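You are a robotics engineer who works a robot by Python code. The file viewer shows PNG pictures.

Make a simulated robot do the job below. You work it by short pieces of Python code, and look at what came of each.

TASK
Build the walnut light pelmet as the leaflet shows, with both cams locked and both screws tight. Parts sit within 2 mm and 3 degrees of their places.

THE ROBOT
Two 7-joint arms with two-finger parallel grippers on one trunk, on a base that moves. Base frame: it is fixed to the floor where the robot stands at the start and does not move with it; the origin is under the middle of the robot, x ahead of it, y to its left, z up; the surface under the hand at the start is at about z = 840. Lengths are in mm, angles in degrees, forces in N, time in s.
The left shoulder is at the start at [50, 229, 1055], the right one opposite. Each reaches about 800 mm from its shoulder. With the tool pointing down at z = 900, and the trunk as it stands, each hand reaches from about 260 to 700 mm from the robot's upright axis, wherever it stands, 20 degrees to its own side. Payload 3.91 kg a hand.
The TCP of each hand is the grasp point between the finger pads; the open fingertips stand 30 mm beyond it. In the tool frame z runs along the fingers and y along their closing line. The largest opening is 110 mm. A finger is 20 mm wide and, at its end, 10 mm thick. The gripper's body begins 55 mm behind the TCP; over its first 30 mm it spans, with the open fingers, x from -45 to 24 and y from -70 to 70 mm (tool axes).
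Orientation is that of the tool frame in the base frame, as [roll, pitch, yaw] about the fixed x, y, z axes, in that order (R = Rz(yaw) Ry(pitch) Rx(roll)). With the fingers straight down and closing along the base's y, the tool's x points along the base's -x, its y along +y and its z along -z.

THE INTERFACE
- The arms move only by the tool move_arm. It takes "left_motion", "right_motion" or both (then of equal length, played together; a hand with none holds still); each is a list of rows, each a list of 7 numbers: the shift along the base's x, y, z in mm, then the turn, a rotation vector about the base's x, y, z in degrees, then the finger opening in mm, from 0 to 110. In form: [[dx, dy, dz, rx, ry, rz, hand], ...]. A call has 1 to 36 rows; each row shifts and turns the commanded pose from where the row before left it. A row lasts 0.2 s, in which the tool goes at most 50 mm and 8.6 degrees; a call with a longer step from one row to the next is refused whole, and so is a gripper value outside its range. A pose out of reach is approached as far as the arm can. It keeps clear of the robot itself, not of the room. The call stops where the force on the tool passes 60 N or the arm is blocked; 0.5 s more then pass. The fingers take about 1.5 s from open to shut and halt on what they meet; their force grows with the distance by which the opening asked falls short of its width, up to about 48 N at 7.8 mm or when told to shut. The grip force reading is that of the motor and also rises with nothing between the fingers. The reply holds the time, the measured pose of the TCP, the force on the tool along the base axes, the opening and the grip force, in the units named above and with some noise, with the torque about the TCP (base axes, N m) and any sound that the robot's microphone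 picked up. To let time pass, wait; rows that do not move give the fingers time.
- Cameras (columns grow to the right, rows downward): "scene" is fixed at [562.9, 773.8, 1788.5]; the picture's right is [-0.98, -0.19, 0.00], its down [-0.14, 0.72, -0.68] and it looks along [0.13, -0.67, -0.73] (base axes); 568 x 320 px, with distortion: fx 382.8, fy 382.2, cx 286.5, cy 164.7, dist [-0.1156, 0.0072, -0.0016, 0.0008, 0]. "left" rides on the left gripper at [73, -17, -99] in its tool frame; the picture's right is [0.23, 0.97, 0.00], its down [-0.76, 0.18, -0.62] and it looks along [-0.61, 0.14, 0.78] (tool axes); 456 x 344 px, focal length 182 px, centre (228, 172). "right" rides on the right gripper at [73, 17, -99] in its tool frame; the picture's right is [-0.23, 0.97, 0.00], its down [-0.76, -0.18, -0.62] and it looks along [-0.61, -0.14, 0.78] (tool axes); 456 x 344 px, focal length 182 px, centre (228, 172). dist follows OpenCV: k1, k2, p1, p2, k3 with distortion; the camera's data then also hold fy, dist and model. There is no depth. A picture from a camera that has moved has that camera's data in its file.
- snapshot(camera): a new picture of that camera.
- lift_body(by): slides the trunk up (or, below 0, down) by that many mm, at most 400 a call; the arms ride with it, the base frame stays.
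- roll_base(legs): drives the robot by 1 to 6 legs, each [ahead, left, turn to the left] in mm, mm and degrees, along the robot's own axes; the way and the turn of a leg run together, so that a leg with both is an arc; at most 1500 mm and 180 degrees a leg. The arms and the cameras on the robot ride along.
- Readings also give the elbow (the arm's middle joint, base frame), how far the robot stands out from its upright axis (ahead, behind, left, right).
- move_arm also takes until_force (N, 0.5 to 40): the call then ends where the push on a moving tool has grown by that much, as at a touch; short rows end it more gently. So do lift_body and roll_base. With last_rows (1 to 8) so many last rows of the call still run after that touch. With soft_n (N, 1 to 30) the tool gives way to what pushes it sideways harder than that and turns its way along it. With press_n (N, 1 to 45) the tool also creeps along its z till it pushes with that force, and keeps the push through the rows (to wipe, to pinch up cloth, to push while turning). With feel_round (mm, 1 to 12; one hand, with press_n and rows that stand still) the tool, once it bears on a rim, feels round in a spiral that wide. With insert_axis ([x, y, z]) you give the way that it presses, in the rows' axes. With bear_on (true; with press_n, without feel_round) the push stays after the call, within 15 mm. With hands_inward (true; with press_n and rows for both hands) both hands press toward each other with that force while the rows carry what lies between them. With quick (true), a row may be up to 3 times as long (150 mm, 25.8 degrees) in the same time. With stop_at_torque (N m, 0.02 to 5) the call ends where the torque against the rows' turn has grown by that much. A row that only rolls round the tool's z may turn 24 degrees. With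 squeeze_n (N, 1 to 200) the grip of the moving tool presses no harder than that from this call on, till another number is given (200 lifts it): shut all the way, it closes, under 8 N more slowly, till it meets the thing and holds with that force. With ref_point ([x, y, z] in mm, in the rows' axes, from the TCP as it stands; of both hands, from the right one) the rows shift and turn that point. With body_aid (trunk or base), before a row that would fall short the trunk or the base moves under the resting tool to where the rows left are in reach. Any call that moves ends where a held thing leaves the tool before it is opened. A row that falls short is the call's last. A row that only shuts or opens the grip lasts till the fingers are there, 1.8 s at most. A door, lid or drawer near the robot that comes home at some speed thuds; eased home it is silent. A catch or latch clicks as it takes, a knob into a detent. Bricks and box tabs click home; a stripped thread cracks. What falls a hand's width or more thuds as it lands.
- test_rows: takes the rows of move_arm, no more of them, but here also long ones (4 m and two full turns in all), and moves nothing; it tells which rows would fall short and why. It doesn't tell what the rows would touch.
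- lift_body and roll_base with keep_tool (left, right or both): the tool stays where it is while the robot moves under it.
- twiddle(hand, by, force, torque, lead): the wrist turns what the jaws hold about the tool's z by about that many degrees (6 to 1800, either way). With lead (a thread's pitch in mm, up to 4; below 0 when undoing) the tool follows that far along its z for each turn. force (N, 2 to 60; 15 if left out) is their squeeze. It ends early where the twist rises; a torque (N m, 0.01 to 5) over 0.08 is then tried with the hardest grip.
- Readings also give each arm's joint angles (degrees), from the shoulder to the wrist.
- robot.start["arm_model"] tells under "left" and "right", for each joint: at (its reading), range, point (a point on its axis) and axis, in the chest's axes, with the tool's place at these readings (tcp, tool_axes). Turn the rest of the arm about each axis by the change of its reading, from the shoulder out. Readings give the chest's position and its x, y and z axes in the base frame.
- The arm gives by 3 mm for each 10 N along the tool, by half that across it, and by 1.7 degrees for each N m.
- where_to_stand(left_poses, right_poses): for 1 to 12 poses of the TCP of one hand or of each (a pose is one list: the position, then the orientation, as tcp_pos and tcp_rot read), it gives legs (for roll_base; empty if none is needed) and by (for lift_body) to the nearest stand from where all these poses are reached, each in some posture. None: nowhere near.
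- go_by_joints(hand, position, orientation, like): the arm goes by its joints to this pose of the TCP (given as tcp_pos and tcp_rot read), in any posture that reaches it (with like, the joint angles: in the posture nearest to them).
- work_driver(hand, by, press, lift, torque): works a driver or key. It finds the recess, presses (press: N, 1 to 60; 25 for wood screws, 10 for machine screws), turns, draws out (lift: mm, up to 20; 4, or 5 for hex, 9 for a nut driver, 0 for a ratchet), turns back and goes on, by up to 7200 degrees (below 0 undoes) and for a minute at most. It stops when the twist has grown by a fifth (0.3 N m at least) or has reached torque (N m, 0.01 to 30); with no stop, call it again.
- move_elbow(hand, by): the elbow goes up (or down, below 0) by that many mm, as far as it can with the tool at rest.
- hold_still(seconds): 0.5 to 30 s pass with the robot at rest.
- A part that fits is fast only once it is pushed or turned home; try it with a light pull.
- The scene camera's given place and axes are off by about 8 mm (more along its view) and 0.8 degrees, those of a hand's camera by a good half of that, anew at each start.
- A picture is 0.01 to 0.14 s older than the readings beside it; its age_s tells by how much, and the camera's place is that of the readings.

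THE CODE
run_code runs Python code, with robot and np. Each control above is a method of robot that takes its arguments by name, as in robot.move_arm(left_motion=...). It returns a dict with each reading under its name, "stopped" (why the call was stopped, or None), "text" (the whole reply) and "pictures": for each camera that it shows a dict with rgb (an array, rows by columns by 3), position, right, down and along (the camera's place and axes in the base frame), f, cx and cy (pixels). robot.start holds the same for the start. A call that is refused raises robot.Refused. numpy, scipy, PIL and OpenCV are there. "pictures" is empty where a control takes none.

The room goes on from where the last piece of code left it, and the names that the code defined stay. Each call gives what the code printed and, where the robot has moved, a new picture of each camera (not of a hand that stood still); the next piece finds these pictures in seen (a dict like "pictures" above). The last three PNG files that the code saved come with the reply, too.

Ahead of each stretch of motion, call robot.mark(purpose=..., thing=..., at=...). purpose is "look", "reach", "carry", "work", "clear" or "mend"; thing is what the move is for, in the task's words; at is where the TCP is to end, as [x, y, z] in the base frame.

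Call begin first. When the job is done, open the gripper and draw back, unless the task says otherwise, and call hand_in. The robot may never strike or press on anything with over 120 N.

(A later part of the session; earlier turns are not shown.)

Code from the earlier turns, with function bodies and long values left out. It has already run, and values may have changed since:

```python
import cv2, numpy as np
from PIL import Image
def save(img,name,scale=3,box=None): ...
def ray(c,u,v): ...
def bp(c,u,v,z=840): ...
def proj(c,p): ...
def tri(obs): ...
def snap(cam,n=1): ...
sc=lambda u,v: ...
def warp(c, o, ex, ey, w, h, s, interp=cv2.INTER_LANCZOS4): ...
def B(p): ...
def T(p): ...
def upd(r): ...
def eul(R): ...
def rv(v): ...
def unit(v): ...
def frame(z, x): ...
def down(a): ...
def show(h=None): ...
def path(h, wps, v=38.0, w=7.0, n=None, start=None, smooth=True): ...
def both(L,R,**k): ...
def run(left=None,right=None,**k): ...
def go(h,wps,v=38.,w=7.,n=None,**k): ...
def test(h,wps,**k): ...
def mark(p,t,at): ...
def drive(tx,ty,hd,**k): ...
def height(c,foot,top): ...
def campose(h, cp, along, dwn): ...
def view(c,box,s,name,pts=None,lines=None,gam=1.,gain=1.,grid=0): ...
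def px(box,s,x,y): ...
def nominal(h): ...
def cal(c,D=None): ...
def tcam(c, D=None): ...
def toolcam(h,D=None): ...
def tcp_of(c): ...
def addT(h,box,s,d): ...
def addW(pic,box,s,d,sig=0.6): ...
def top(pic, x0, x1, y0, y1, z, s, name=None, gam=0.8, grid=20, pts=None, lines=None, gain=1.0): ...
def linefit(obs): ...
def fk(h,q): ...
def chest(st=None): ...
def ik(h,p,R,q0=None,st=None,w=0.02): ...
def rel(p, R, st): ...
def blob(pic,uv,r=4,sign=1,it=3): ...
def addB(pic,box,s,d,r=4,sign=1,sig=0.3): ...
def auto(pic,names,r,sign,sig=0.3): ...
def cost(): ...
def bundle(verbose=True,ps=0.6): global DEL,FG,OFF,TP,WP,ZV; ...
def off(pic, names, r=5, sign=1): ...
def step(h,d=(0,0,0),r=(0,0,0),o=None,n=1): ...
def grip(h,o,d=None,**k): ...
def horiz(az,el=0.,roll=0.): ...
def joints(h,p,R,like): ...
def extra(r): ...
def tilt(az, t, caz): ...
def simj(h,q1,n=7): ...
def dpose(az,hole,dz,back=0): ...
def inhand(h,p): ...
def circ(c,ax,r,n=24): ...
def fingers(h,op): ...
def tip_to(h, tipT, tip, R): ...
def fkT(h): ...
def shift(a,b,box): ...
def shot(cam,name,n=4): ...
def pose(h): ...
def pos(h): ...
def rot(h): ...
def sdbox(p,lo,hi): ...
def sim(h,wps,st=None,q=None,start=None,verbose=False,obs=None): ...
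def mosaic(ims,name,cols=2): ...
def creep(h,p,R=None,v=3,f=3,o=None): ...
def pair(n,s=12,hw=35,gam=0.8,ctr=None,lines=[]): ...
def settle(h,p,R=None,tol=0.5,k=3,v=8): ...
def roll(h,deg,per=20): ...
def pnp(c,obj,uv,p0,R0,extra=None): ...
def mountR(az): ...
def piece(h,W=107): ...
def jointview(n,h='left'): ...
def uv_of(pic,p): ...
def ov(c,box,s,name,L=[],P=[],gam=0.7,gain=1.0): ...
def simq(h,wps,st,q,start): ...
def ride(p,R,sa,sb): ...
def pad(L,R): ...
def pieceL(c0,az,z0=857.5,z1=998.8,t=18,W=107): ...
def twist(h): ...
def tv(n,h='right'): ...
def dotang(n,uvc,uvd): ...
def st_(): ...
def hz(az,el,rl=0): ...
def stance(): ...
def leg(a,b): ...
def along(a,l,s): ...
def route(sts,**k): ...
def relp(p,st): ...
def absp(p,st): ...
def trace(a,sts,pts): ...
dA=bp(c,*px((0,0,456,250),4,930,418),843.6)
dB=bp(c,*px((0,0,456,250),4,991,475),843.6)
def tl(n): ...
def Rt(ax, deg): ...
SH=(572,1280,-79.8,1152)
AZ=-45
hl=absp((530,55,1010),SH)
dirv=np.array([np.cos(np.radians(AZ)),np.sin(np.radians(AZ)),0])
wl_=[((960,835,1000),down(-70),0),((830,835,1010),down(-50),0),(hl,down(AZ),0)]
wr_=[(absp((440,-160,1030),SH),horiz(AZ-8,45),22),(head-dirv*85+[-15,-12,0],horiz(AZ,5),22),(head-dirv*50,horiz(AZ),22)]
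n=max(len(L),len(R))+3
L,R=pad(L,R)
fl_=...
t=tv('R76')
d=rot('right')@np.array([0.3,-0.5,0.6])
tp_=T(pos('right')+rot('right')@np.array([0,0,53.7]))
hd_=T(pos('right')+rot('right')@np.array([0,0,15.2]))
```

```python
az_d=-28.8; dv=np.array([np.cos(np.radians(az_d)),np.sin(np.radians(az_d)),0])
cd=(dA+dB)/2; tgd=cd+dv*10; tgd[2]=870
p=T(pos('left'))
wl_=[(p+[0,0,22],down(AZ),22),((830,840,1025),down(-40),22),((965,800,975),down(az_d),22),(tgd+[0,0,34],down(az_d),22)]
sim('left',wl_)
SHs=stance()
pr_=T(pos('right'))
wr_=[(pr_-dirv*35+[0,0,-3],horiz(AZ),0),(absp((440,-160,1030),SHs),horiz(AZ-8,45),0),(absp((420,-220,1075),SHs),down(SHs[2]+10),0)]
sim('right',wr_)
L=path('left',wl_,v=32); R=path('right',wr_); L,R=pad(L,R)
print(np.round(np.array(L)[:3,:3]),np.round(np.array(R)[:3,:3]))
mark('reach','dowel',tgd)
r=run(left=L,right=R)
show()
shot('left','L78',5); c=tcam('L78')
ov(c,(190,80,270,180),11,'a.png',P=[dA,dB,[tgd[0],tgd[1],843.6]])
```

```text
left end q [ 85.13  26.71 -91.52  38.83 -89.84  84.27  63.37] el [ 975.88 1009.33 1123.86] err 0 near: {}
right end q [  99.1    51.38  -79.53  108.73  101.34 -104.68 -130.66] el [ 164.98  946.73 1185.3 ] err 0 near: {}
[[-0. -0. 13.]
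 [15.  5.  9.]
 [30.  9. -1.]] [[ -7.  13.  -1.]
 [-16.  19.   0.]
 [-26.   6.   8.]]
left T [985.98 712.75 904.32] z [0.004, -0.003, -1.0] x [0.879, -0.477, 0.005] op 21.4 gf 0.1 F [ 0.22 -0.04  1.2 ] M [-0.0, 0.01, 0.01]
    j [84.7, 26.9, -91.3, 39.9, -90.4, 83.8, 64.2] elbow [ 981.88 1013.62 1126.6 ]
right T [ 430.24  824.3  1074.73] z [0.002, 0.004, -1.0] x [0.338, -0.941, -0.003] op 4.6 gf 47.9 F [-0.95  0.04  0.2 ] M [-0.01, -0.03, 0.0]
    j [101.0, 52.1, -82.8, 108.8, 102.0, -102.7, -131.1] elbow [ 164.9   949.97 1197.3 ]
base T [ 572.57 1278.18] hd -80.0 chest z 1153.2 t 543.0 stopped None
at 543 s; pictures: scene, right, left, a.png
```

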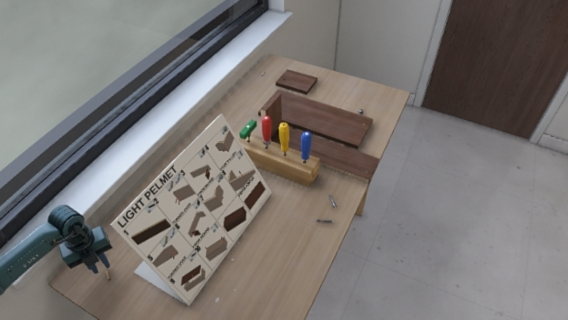

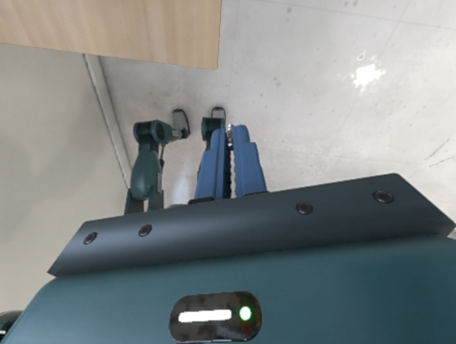

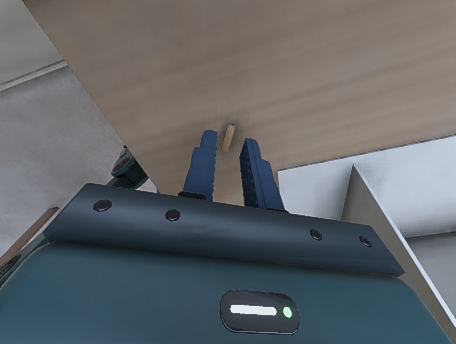

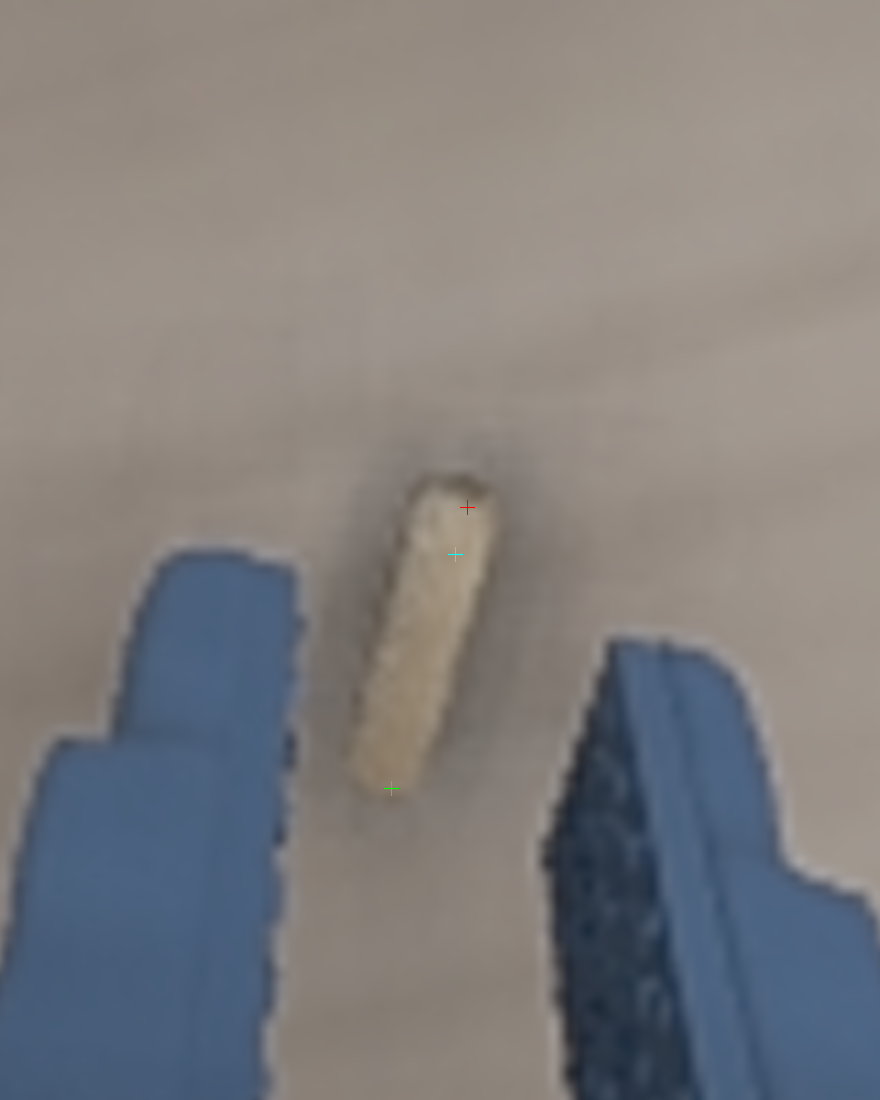

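```python
a_=bp(c,*px((190,80,270,180),11,457,487),843.6); b_=bp(c,*px((190,80,270,180),11,384,786),843.6)
print(a_,b_,np.linalg.norm(a_-b_),np.degrees(np.arctan2(*(a_-b_)[[1,0]])))
cd=(a_+b_)/2; tgd=cd+dv*10; tgd[2]=870
go('left',[(tgd+[0,0,8],down(az_d),18)],v=12)
r=go('left',[(tgd+[0,0,-3],down(az_d),18)],v=2,until_force=3)
show('left')
shot('left','L79',3)
grip('left',0,squeeze_n=200); show('left')
pgd=T(pos('left')).copy(); Rgd=rot('left').copy()
mark('carry','dowel',(960,800,1000))
go('left',[(pgd+[0,0,40],down(az_d),0),((965,790,990),down(az_d-15),0)],v=28)
show('left')
shot('left','L80',4)
c=tcam('L79')
a=ov(c,(200,110,260,190),12,None,P=[a_,b_])
b=ov(tl('L80'),(200,110,260,190),12,None,P=[[5,0,26.3],[-25,0,26.3]])
Image.fromarray(np.hstack([a,b])).save('a.png')
```

```text
[990.37 708.52 843.6 ] [963.56 722.6  843.6 ] 30.278917044507416 -27.72452695914919
STOP stopped in row 8 (left hand): the force on the tool changed by as much as was asked; the commanded pose now lies on the row's line, as far along as the tool got
left T [984.89 710.4  870.1 ] z [-0.003, 0.005, -1.0] x [0.878, -0.479, -0.005] op 18.3 gf 0.1 F [ 0.78 -0.19  0.5 ] M [0.04, 0.01, 0.0]
    j [81.3, 23.9, -91.3, 34.1, -90.3, 81.0, 61.4] elbow [ 967.07 1005.12 1107.7 ]
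base T [ 572.57 1278.18] hd -80.0 chest z 1153.2 t 546.4 stopped stopped in row 8 (left hand): the force on the tool changed by as much as was asked; the commanded pose now lies on the row's line, as far along as the tool got
left T [984.99 710.34 870.04] z [-0.004, 0.003, -1.0] x [0.877, -0.48, -0.005] op 5.8 gf 48.1 F [-0.09 -0.76  1.  ] M [-0.06, 0.05, 0.01]
    j [81.3, 24.0, -91.3, 34.1, -90.3, 80.9, 61.3] elbow [ 965.75 1007.14 1111.1 ]
base T [ 572.57 1278.18] hd -80.0 chest z 1153.2 t 547.2 stopped None
left T [965.19 790.21 990.35] z [0.0, 0.004, -1.0] x [0.721, -0.692, -0.003] op 5.8 gf 48.1 F [0.22 0.69 0.  ] M [-0.01, 0.03, 0.01]
    j [92.6, 44.9, -89.3, 75.5, -88.8, 93.1, 66.5] elbow [1049.19 1074.15 1163.9 ]
base T [ 572.57 1278.18] hd -80.0 chest z 1153.2 t 549.2 stopped None
at 549 s; pictures: scene, left, a.png
```

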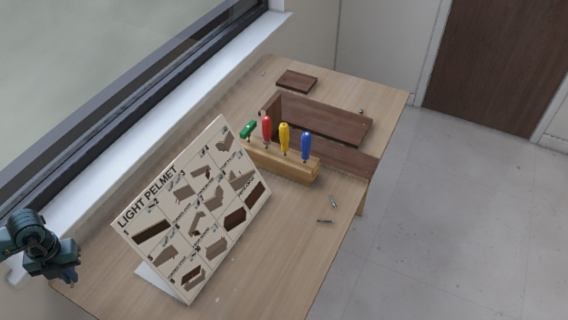

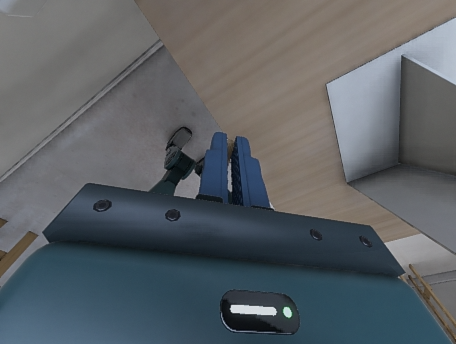

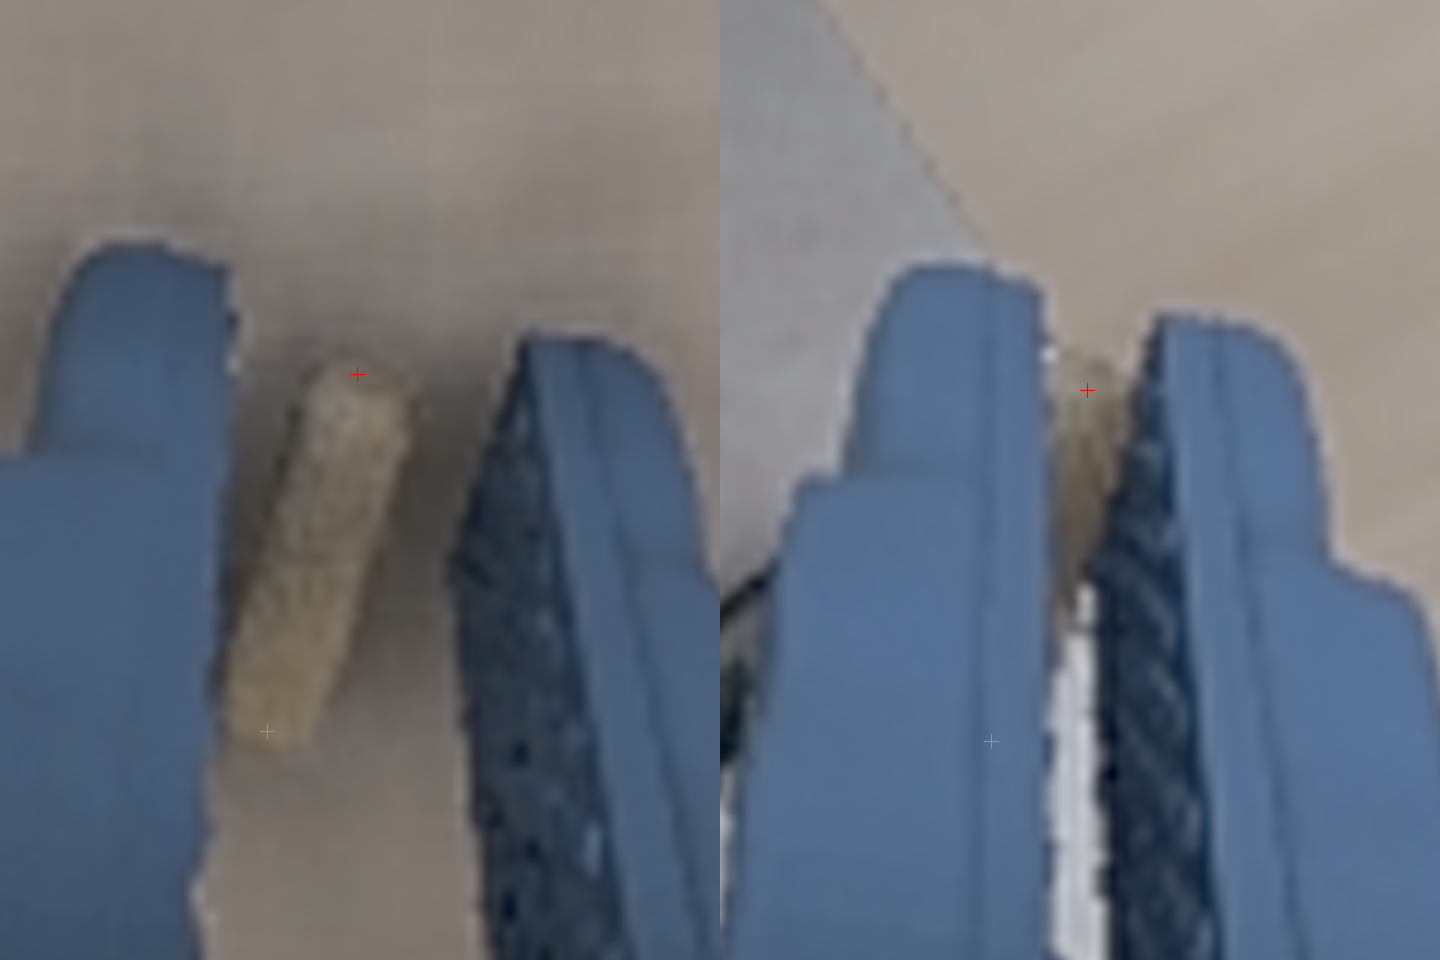

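```python
DW2=np.array([-24.7,0,26.3])
hD=np.array([481.,54,857.5]); hBo=np.array([481.,10,857.5])
for st in [(60,32,20,1055),(60,32,20,1152),(40,0,25,1100),(40,40,15,1100)]:
  for az in (-40,-50):
    Rh=horiz(az); tc=hD+[0,0,15]-T(Rh@DW2)
    s0_=absp((470,130,1040),st); R0_=down(st[2]-60)
    q0=ik('left',s0_,R0_,q0=np.array([95,30,-88,90,-88,95,10.]),st=st)[0]
    print(st,az,end=' ')
    sim('left',[(tc+[-10,30,70],horiz(az-5,45),0),(tc+[0,0,20],Rh,0),(tc+[0,0,-22],Rh,0)],st=st,q=q0,start=(B(s0_),R0_,0))
  q,e,el,wr=ik('right',hBo+[0,0,54],down(st[2]+35),q0=np.array([90,40,-80,90,95,-95,-150.]),st=st)[:4]; print('   R',np.round(q),e,np.round(el))
```

```text
(60, 32, 20, 1055) -40 left end q [  21.12   20.08  -55.97  118.63 -164.     22.     13.82] el [107.85 389.8  782.12] err 0 near: {'wrist-table': (42, 10), 'hand-table': (11, 10)}
(60, 32, 20, 1055) -50 left end q [  37.81   28.51  -68.49  114.44 -150.67   10.35   16.42] el [151.08 448.91 837.25] err 0 near: {'wrist-table': (27, 11), 'hand-table': (11, 11)}
   R [  90.   47.  -81.  118.   95.  -98. -143.] 0.0 [ 471. -288. 1059.]
(60, 32, 20, 1152) -40 left end q [  15.85   20.61  -59.47  104.59 -164.      4.56    8.1 ] el [ 82.03 382.7  869.84] err 0 near: {'wrist-table': (42, 10), 'hand-table': (11, 10)}
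(60, 32, 20, 1152) -50 left end q [  33.61   27.19  -75.56  100.61 -149.91   -5.25    9.18] el [137.99 436.5  917.74] err 0 near: {'wrist-table': (27, 11), 'hand-table': (11, 11)}
   R [  80.   47.  -88.  118.   81.  -88. -144.] 0.0 [ 468. -290. 1114.]
(40, 0, 25, 1100) -40 left end q [  30.85   22.68  -66.27  106.22 -164.      7.91   21.24] el [ 87.6  388.11 852.51] err 0 near: {'wrist-table': (42, 11), 'hand-table': (11, 11)}
(40, 0, 25, 1100) -50 left end q [  52.54   27.32  -87.45  100.99 -122.57   -7.84   -3.  ] el [141.1  437.24 927.64] err 0 near: {'wrist-table': (27, 11), 'hand-table': (11, 11)}
   R [  86.   48.  -85.  116.   88.  -93. -147.] 0.0 [ 474. -290. 1085.]
(40, 40, 15, 1100) -40 left end q [  15.12   19.99  -51.91  112.34 -164.     14.84    8.71] el [ 91.63 385.32 816.79] err 0 near: {'wrist-table': (42, 10), 'hand-table': (11, 10)}
(40, 40, 15, 1100) -50 left end q [  32.26   29.41  -66.52  108.45 -156.33    4.41   17.34] el [144.1  446.02 868.27] err 0 near: {'wrist-table': (27, 11), 'hand-table': (11, 11)}
   R [  86.   41.  -85.  111.   88.  -93. -145.] 0.0 [ 434. -287. 1085.]
at 549 s; pictures: none, as the robot has not moved
```

```python
for st in [(40,-120,20,1060),(0,-100,20,1060),(20,-160,25,1100),(0,-100,20,1152),(-20,-120,20,1100),(30,-100,30,1100)]:
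  for az in (-45,):
    Rh=horiz(az); tc=hD+[0,0,15]-T(Rh@DW2)
    s0_=absp((470,200,1040),st); R0_=down(st[2]-55)
    q0=ik('left',s0_,R0_,q0=np.array([95,30,-88,90,-88,95,10.]),st=st)[0]
    print(st,az,end=' ')
    sim('left',[(tc+[-10,30,70],horiz(az-5,45),0),(tc+[0,0,20],Rh,0),(tc+[0,0,-22],Rh,0)],st=st,q=q0,start=(B(s0_),R0_,0))
  q,e,el,wr=ik('right',hBo+[0,0,54],down(st[2]+35),q0=np.array([90,40,-80,90,95,-95,-150.]),st=st)[:4]; print('   R',np.round(q),e,np.round(el))
```

```text
(40, -120, 20, 1060) -45 left end q [ 25.87  40.38 -44.81 110.42 -67.75  19.33 -64.19] el [ 56.16 331.87 845.49] err 0 near: {'wrist-table': (35, 11), 'hand-table': (11, 11)}
   R [  91.   18.  -84.   91.   91.  -96. -142.] 0.0 [ 474. -289. 1069.]
(0, -100, 20, 1060) -45 left end q [ 31.83  33.45 -48.2  103.03 -71.96  19.55 -60.99] el [ 57.37 333.15 840.29] err 0 near: {'wrist-table': (35, 11), 'hand-table': (11, 11)}
   R [  91.   21.  -84.   86.   91.  -96. -150.] 0.0 [ 436. -286. 1069.]
(20, -160, 25, 1100) -45 left end q [ 27.51  30.83 -42.35  93.82 -57.25  32.48 -80.82] el [ 32.46 261.03 864.63] err 0 near: {'wrist-table': (35, 11), 'hand-table': (11, 11)}
   R [  88.   18.  -86.   85.   88.  -93. -149.] 0.0 [ 467. -290. 1089.]
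(0, -100, 20, 1152) -45 left end q [ 20.03  23.9  -39.61  89.98 -61.32  29.36 -87.58] el [ 36.11 278.11 886.15] err 0 near: {'wrist-table': (35, 11), 'hand-table': (11, 11)}
   R [  83.   21.  -89.   86.   83.  -88. -150.] 0.0 [ 434. -287. 1115.]
(-20, -120, 20, 1100) -45 left end q [ 27.89  27.9  -41.91  92.42 -62.94  27.8  -77.01] el [ 38.6  286.81 859.29] err 0 near: {'wrist-table': (35, 11), 'hand-table': (11, 11)}
   R [  88.   17.  -87.   78.   87.  -92. -154.] 0.0 [ 414. -283. 1090.]
(30, -100, 30, 1100) -45 left end q [ 29.24  22.41 -50.07  95.36 -68.55  27.57 -73.24] el [ 40.18 290.37 851.09] err 0 near: {'wrist-table': (35, 11), 'hand-table': (11, 11)}
   R [  86.   37.  -85.  104.   88.  -93. -148.] 0.0 [ 498. -290. 1086.]
at 549 s; pictures: none, as the robot has not moved
```

```python
SDW=(0,-100,20,1152)
hrel=relp((470,200,1040),SDW); s0=stance()
print(absp(hrel,s0))
q,e,el,wr=ik('left',absp(hrel,s0),down(s0[2]-55),st=(*s0,1152))[:4]; print(q,el)
trace(s0,[(180,1150,-20),(20,700,20),(0,-100,20)],[hrel,relp(el,s0),relp(T(pos('right')),s0),(-295,0,0)])
sim('left',[((900,810,1020),down(s0[2]-10),0),(absp(hrel,s0)+[0,60,0],down(s0[2]-55),0)])
```

```text
[ 786.4   763.22 1040.  ]
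[ 96.5   23.98 -85.91  73.78 -86.14  98.1   -4.7 ] [ 963.16 1002.53 1186.36]
[ 465. 1286.  -65.] [[805.0, 844.0], [914.0, 1121.0], [445.0, 811.0], [340.0, 1554.0]]
[ 359. 1267.  -50.] [[802.0, 928.0], [835.0, 1223.0], [463.0, 803.0], [169.0, 1493.0]]
[ 262. 1220.  -35.] [[777.0, 1007.0], [733.0, 1301.0], [482.0, 799.0], [20.0, 1389.0]]
[ 180. 1150.  -20.] [[733.0, 1078.0], [614.0, 1350.0], [502.0, 800.0], [-97.0, 1251.0]]
[ 111. 1050.  -10.] [[668.0, 1075.0], [504.0, 1323.0], [489.0, 761.0], [-180.0, 1101.0]]
[ 60. 939.   0.] [[605.0, 1060.0], [400.0, 1276.0], [483.0, 720.0], [-235.0, 939.0]]
[ 30. 821.  10.] [[545.0, 1035.0], [305.0, 1212.0], [484.0, 679.0], [-261.0, 770.0]]
[ 20. 700.  20.] [[490.0, 1000.0], [224.0, 1133.0], [492.0, 639.0], [-257.0, 599.0]]
[ 15. 500.  20.] [[485.0, 800.0], [219.0, 933.0], [487.0, 439.0], [-262.0, 399.0]]
[ 10. 300.  20.] [[480.0, 600.0], [214.0, 733.0], [482.0, 239.0], [-267.0, 199.0]]
[  5. 100.  20.] [[475.0, 400.0], [209.0, 533.0], [477.0, 39.0], [-272.0, -1.0]]
[  -0. -100.   20.] [[470.0, 200.0], [204.0, 333.0], [472.0, -161.0], [-277.0, -201.0]]
left end q [ 96.5   32.54 -85.16  92.   -84.17  98.11   5.11] el [1001.34 1028.75 1185.66] err 0 near: {'hand-leaflet': (29, 4)}
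at 549 s; pictures: none, as the robot has not moved
```

```python
wl_=[((930,850,1020),down(s0[2]+10),0),(absp((470,140,1040),s0),down(s0[2]-45),0)]
sim('left',wl_)
mark('carry','dowel',(462,73,900))
go('left',wl_)
route([(180,1150,-20),(20,700,20),(0,-90,20)])
show()
shot('left','L81',4); shot('right','R81',4); shot('scene','S81',3)
ov(tcam('R81'),(0,0,456,250),4,'a.png',P=[hD,hBo])
```

```text
left end q [ 96.56  35.35 -84.93  96.47 -83.62  98.17  16.82] el [1012.98 1038.61 1185.14] err 0 near: {}
left T [ 413.19  216.25 1040.55] z [0.003, -0.005, -1.0] x [0.919, -0.395, 0.005] op 5.8 gf 48.0 F [ 0.44 -0.08 -0.2 ] M [0.0, 0.0, 0.03]
    j [96.4, 34.9, -84.7, 96.1, -83.7, 98.1, 16.7] elbow [ 168.86  393.09 1186.  ]
right T [ 499.15 -135.07 1075.01] z [-0.003, 0.001, -1.0] x [0.852, 0.524, -0.002] op 4.6 gf 47.9 F [-0.45 -0.96  0.8 ] M [-0.02, 0.03, -0.02]
    j [101.0, 52.1, -82.8, 108.8, 101.9, -102.6, -131.1] elbow [ 432.3  -418.38 1198.  ]
base T [ 25.48 -81.42] hd 22.0 chest z 1153.2 t 567.2 stopped None
at 567 s; pictures: scene, right, left, a.png
```

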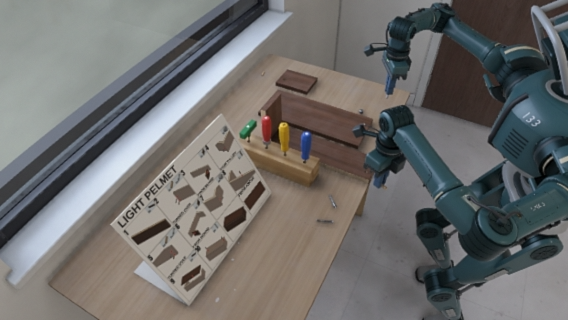

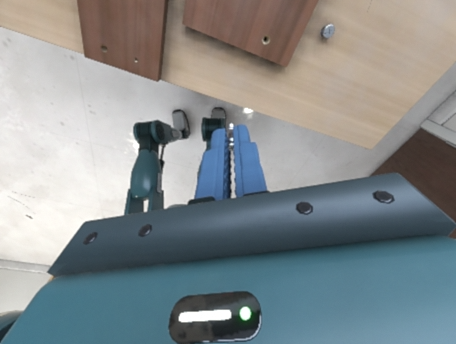

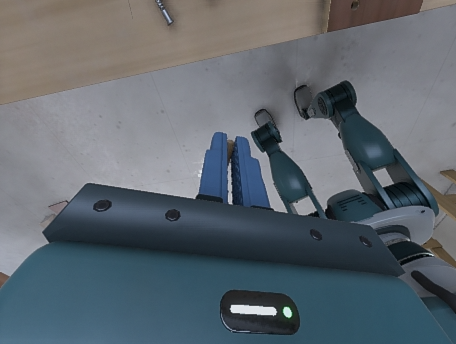

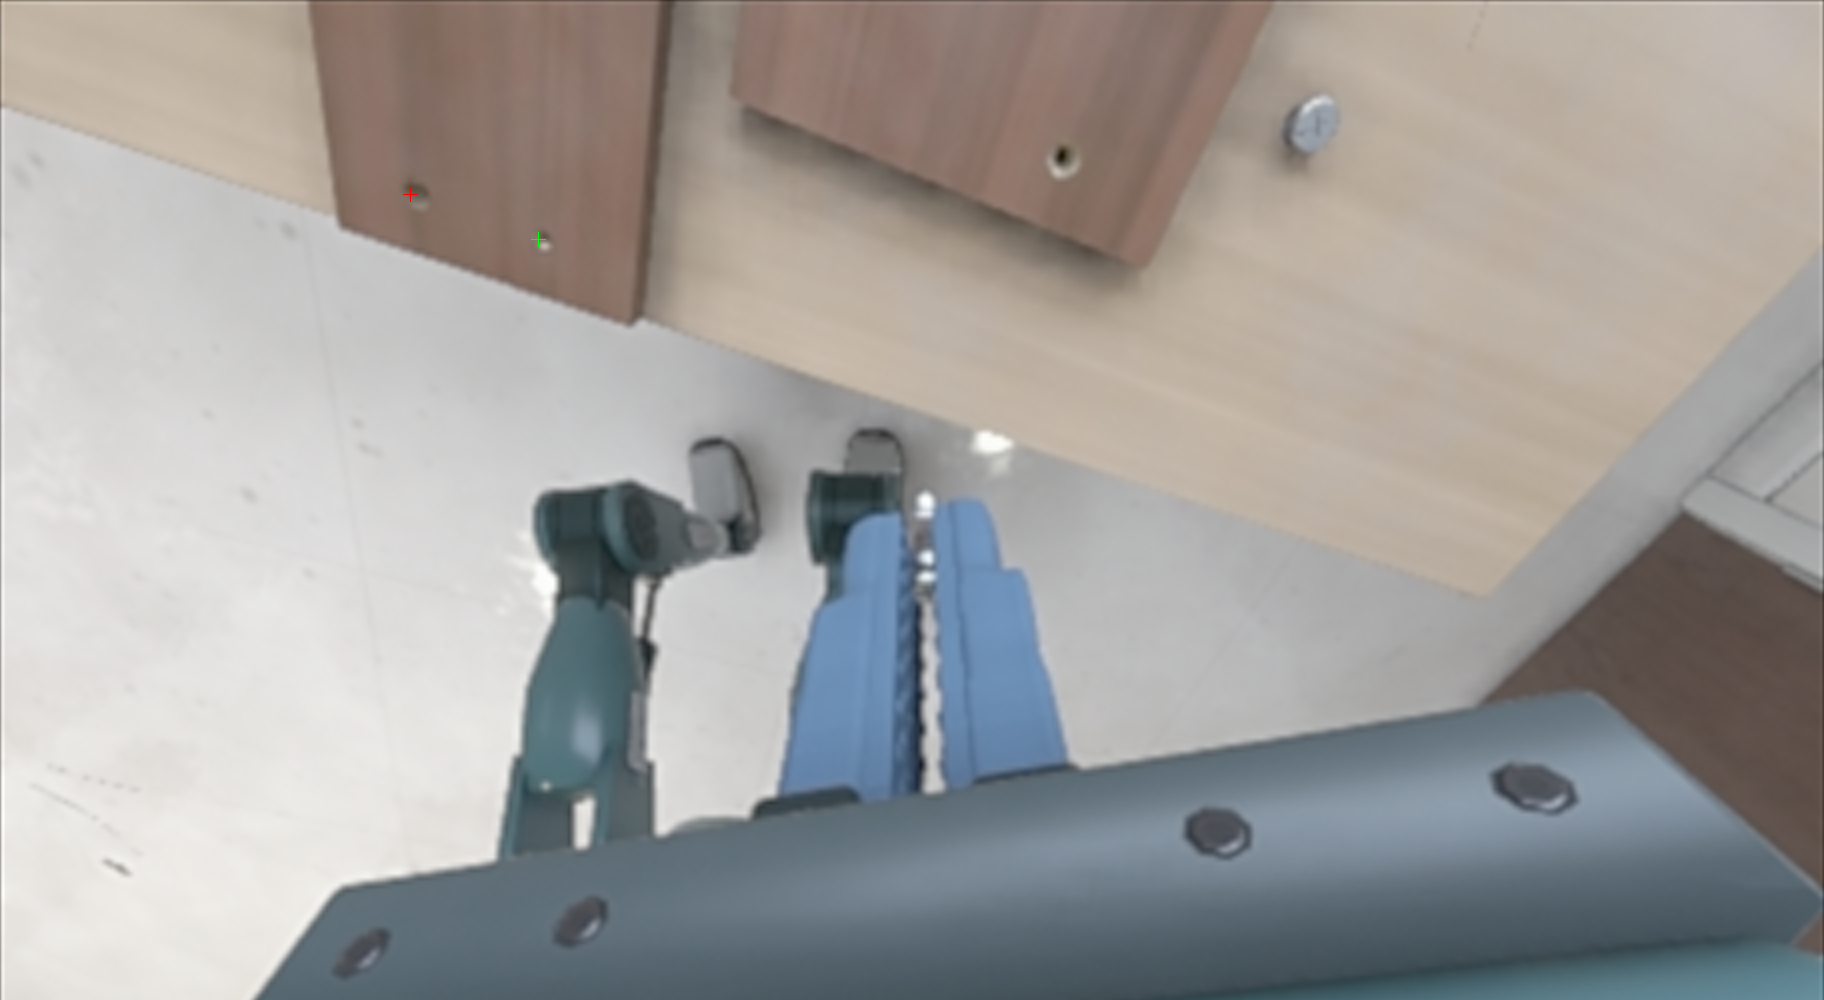

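```python
c=tcam('R81')
hD=bp(c,*px((0,0,456,250),4,416,196),857.5); hBo=bp(c,*px((0,0,456,250),4,543,241),857.5); print(hD,hBo)
print(bp(c,*px((0,0,456,250),4,340,228),857.5),bp(c,*px((0,0,456,250),4,632,325),857.5))
Rh=horiz(-45); tc=hD-T(Rh@DW2)
wl_=[(tc+[-25,55,90],horiz(-42,45),0),(tc+[-3,5,30],horiz(-45,4),0),(tc+[0,0,14],Rh,0)]
wr_=[((545,-100,940),down(35),0)]
sim('left',wl_); sim('right',wr_)
L=path('left',wl_,v=28); R=path('right',wr_,v=20); L,R=pad(L,R)
print(robot.test_rows(left_motion=L,right_motion=R)['text'][:200])
mark('carry','dowel',tc)
r=run(left=L,right=R)
show()
shot('left','L82',5); shot('right','R82',6)
def dowel_lines(h,DWt):
    a=T(pos(h)+rot(h)@DWt); b=T(pos(h)+rot(h)@(DWt+[30,0,0])); ax=unit(b-a)
    return [circ(a,ax,4),np.array([a,b])],a
dl,tipD=dowel_lines('left',DW2); print(tipD)
c=tcam('R82'); u,v=proj(c,hD)
ov(c,(int(u)-35,int(v)-35,int(u)+35,int(v)+25),16,'a.png',L=dl+[circ(hD,np.array([0,0,1.]),4)],P=[[tipD[0],tipD[1],857.5]])
ov(tcam('L82'),(190,110,280,205),11,'b.png',L=dl+[circ(hD,np.array([0,0,1.]),4)],P=[[tipD[0],tipD[1],857.5]])
```

```text
[480.98  52.08 857.5 ] [480.98   8.34 857.5 ]
[461.32  79.68 857.5 ] [462.17 -25.66 857.5 ]
left end q [  54.98   37.59  -92.96   97.75 -123.85  -19.09    1.58] el [ 116.34  389.15 1004.41] err 0 near: {'hand-table': (24, 10)}
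right end q [  87.48   46.3   -90.78   99.24   87.87  -87.71 -140.  ] el [ 448.17 -384.47 1142.87] err 0 near: {}
every row is in reach
left T [461.62  71.68 896.12] z [0.707, -0.707, -0.001] x [0.003, 0.002, 1.0] op 5.8 gf 48.1 F [-0.01 -0.32  0.3 ] M [0.01, 0.0, 0.0]
    j [60.4, 38.0, -100.3, 97.9, -115.7, -23.4, -3.0] elbow [ 127.19  389.87 1022.6 ]
right T [ 544.77 -100.35  940.38] z [0.005, 0.002, -1.0] x [0.819, 0.573, 0.006] op 4.6 gf 47.8 F [0.16 0.88 0.1 ] M [-0.01, 0.02, 0.02]
    j [87.2, 45.6, -90.3, 99.2, 87.6, -87.8, -139.4] elbow [ 449.79 -388.06 1139.8 ]
base T [ 25.5  -81.52] hd 22.0 chest z 1152.7 t 570.7 stopped None
[480.15  53.05 871.4 ]
at 571 s; pictures: scene, right, left, a.png, b.png
```

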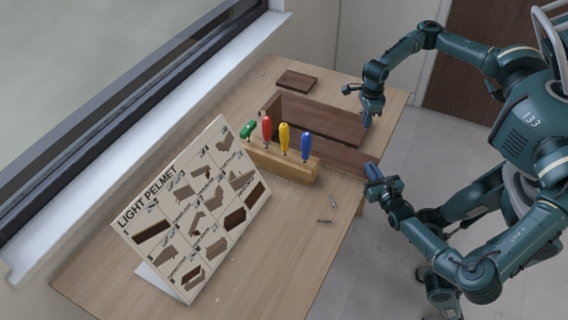

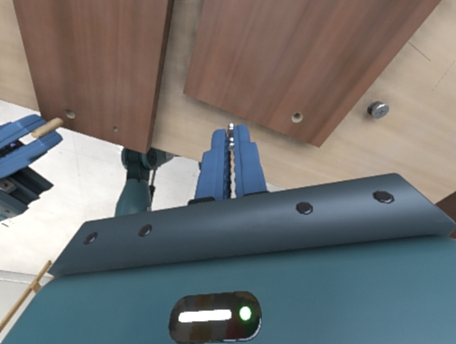

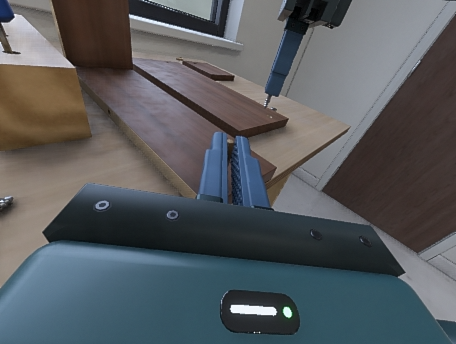

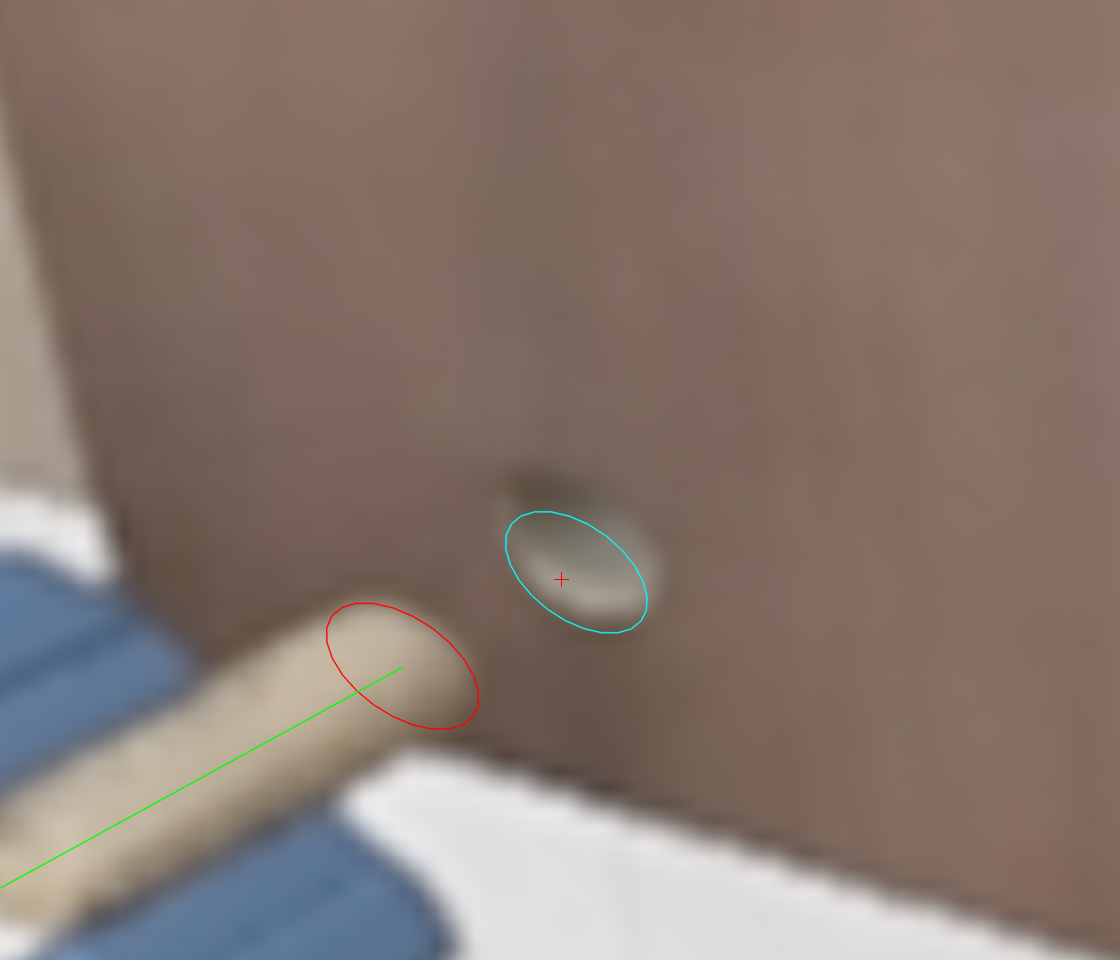

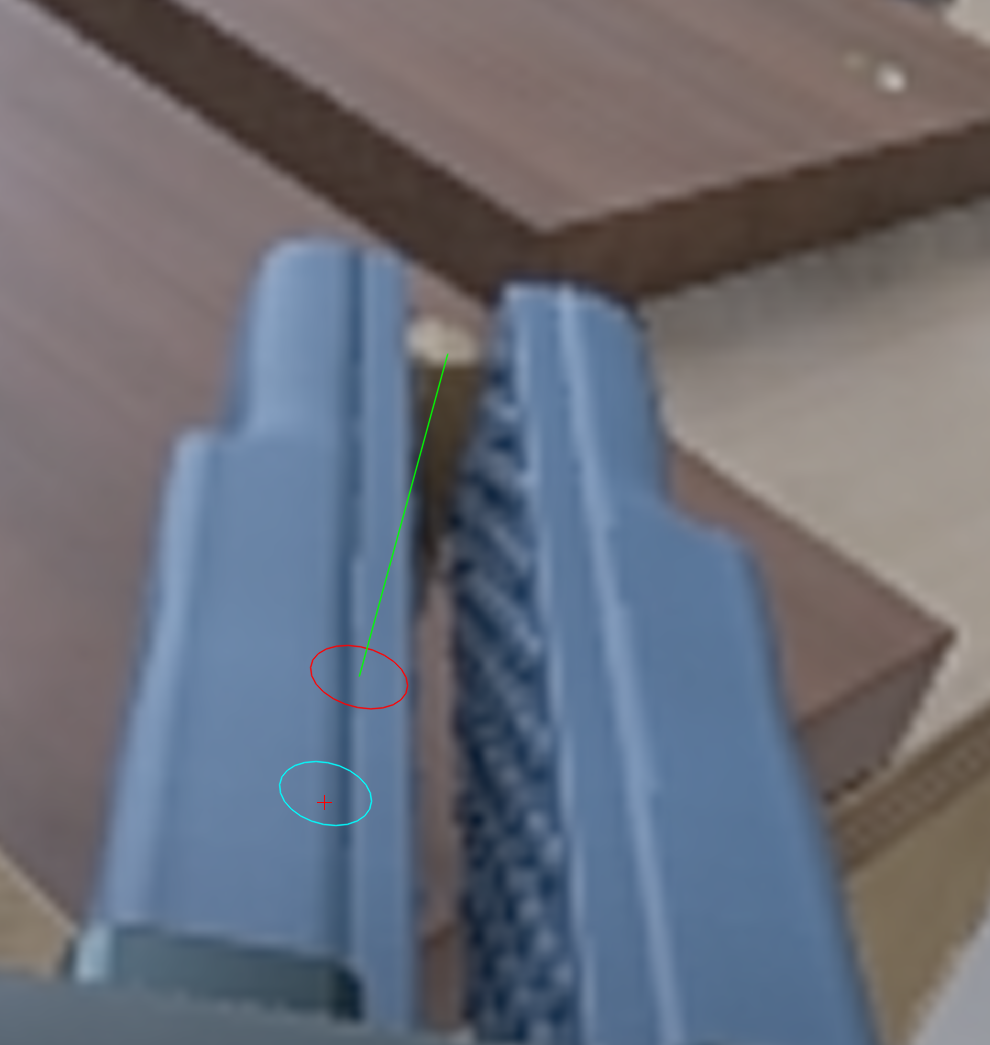

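```python
bx=(int(u)-35,int(v)-35,int(u)+35,int(v)+25)
hD2=bp(c,*px(bx,16,578,544),857.5); tp2=bp(c,*px(bx,16,401,662),tipD[2]); print(hD2,tp2,hD2-tp2)
e=hD2-tp2; d=B(np.array([e[0],e[1],e[2]+3.5]))
r=run(left=[[*(d*f),0,0,0,0] for f in (0.4,0.4,0.2,0,0)])
show('left')
shot('right','R83',8); c=tcam('R83')
dl,tipD=dowel_lines('left',DW2); print(tipD)
ov(c,bx,16,'a.png',L=dl+[circ(hD2,np.array([0,0,1.]),4)],P=[[tipD[0],tipD[1],857.5]])
shot('left','L83',4)
ov(tcam('L83'),(170,110,300,205),9,'b.png',P=[hBo,[462.17,-25.66,857.5],[461.3,79.7,857.5]],L=[np.array([[461.3,79.7,857.5],[560,79.7,857.5]]),np.array([[462.2,-25.7,857.5],[560,-25.7,857.5]])])
```

```text
[483.13  51.74 857.5 ] [480.45  53.09 871.4 ] [  2.68  -1.36 -13.9 ]
left T [462.99  70.46 884.52] z [0.707, -0.707, -0.001] x [0.002, 0.001, 1.0] op 5.8 gf 47.8 F [ 0.18 -0.26  0.1 ] M [0.03, 0.02, 0.01]
    j [59.9, 36.8, -101.1, 95.9, -116.6, -24.6, -2.5] elbow [ 129.51  385.13 1016.6 ]
base T [ 25.5  -81.52] hd 22.0 chest z 1152.7 t 571.8 stopped None
[481.54  51.84 859.81]
at 572 s; pictures: scene, left, a.png, b.png
```

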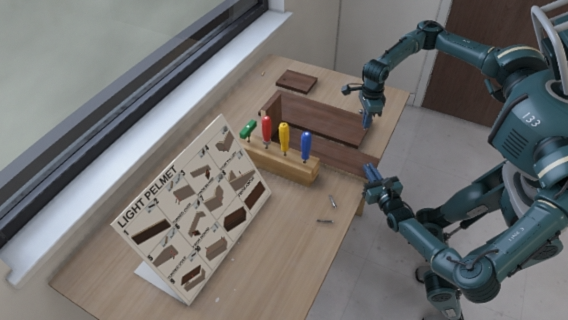

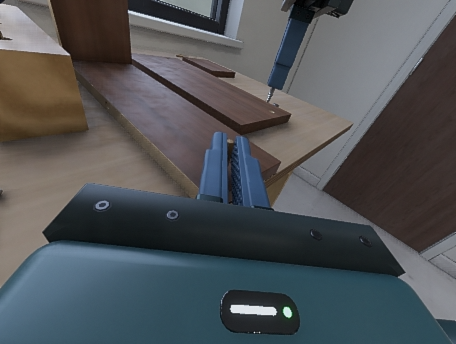

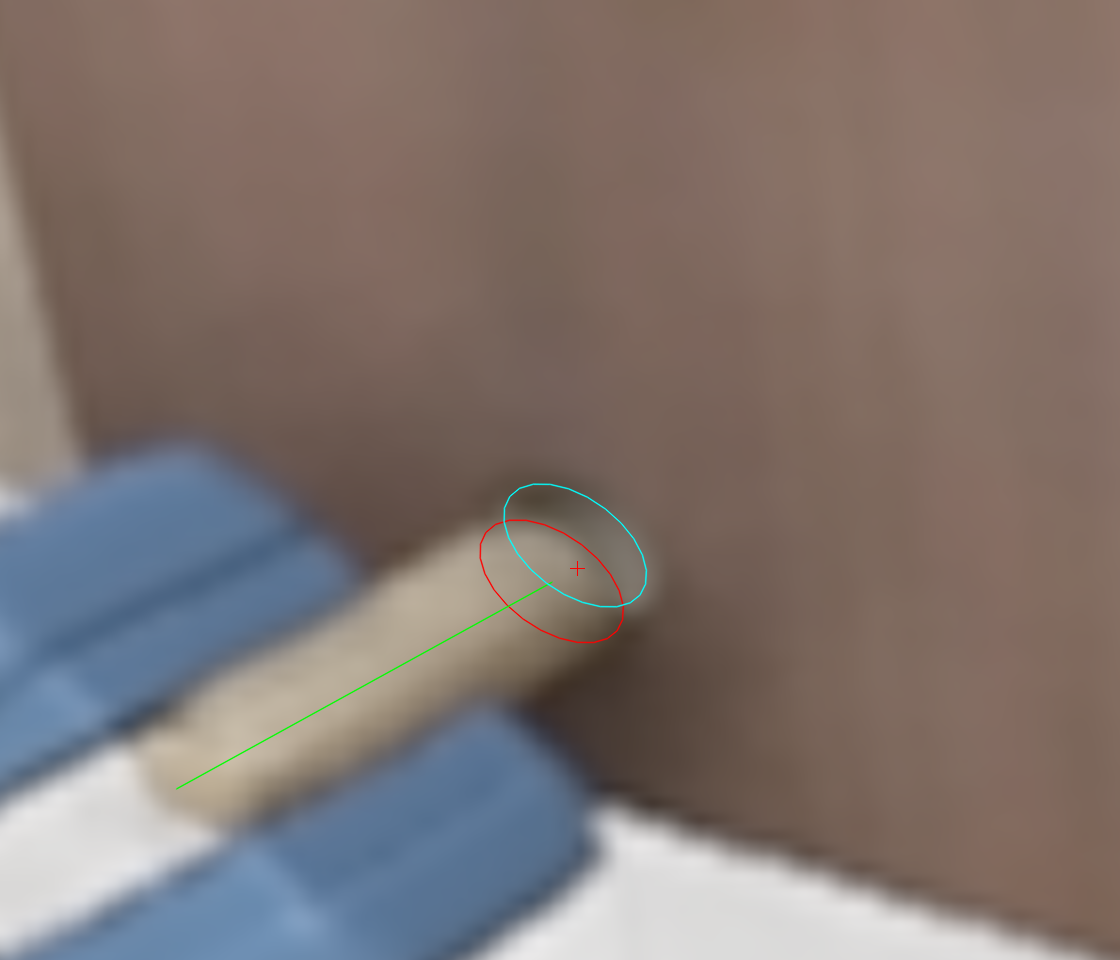

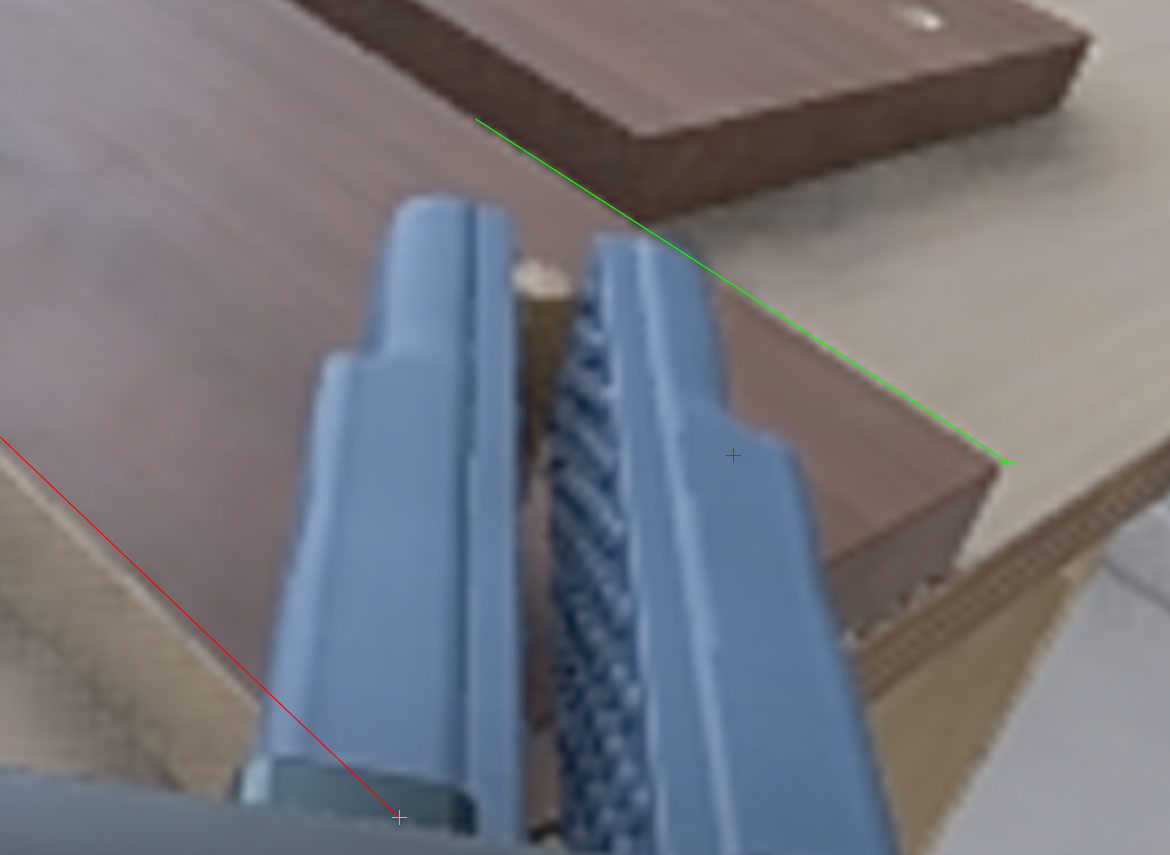

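```python
mark('work','dowel',T(pos('left'))+[1,0,-9])
z0=T(pos('left'))[2]
r=run(left=[[*B(np.array([1.2,0.1,-0.3])),0,0,0,0]]+[[0,0,-1.3,0,0,0,0]]*9,until_force=6)
show('left'); print('down',z0-T(pos('left'))[2])
shot('right','R84',8); c=tcam('R84')
dl,tipD=dowel_lines('left',DW2); print(tipD)
ov(c,bx,16,'a.png',L=dl+[circ(hD2,np.array([0,0,1.]),4)])
```

```text
STOP stopped in row 10 (left hand): the force on the tool changed by as much as was asked; the commanded pose now lies on the row's line, as far along as the tool got
left T [465.08  70.44 879.1 ] z [0.707, -0.707, -0.0] x [0.002, 0.002, 1.0] op 5.8 gf 47.6 F [0.68 1.24 1.1 ] M [-0.03, -0.01, 0.02]
    j [59.7, 36.2, -101.7, 94.5, -117.2, -25.6, -1.9] elbow [ 130.64  383.06 1016.8 ]
base T [ 25.53 -81.61] hd 22.0 chest z 1152.0 t 574.2 stopped stopped in row 10 (left hand): the force on the tool changed by as much as was asked; the commanded pose now lies on the row's line, as far along as the tool got
down 5.426542935467296
[483.62  51.8  854.39]
at 574 s; pictures: scene, left, a.png
```

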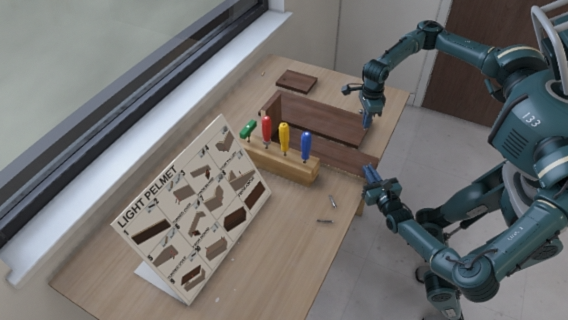

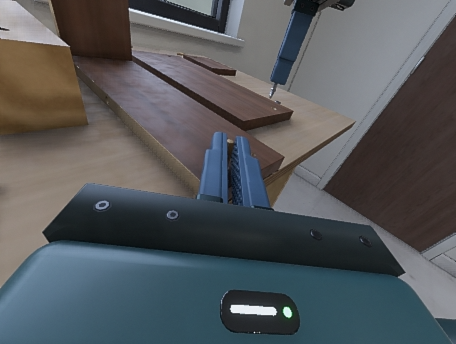

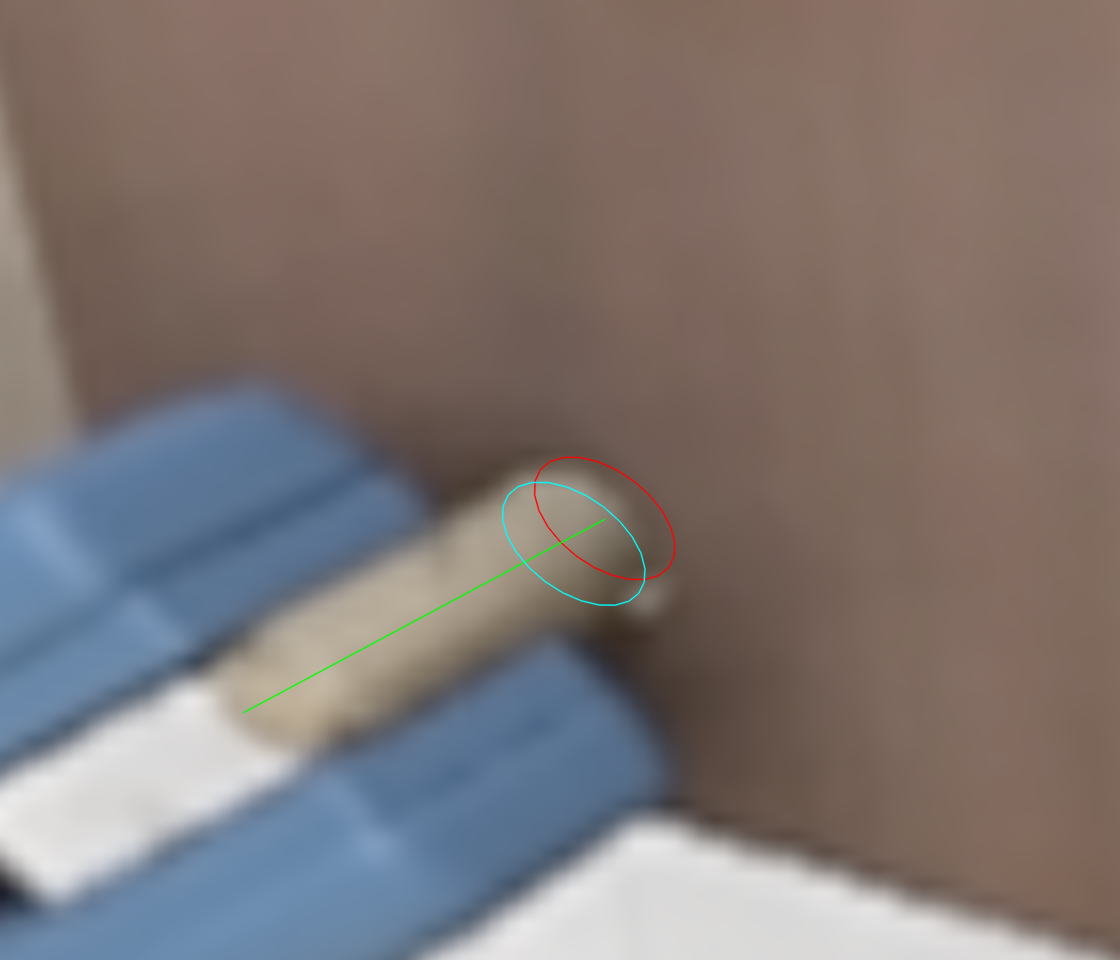

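```python
z1=T(pos('left'))[2]
r=run(left=[[*B(np.array([-0.9,-1.0,0.3])),0,0,0,0],[0,0,0,0,0,0,0]])
r=run(left=[[0,0,0,0,0,0,0]]*6,press_n=9,insert_axis=[0,0,-1])
show('left'); print('down',z1-T(pos('left'))[2])
shot('right','R85',8); c=tcam('R85')
dl,tipD=dowel_lines('left',DW2); print(tipD)
ov(c,bx,16,'a.png',L=dl+[circ(hD2,np.array([0,0,1.]),4)])
```

```text
left T [465.06  68.67 876.6 ] z [0.708, -0.707, 0.01] x [-0.006, 0.007, 1.0] op 5.8 gf 48.3 F [-1.83  1.97  9.  ] M [-0.07, -0.03, -0.02]
    j [59.3, 35.7, -101.8, 93.9, -117.5, -26.5, -1.9] elbow [ 130.93  380.65 1013.  ]
base T [ 25.5  -81.52] hd 22.0 chest z 1152.7 t 576.4 stopped None
down 2.4994101862366733
[483.82  49.9  852.15]
at 576 s; pictures: scene, left, a.png
```

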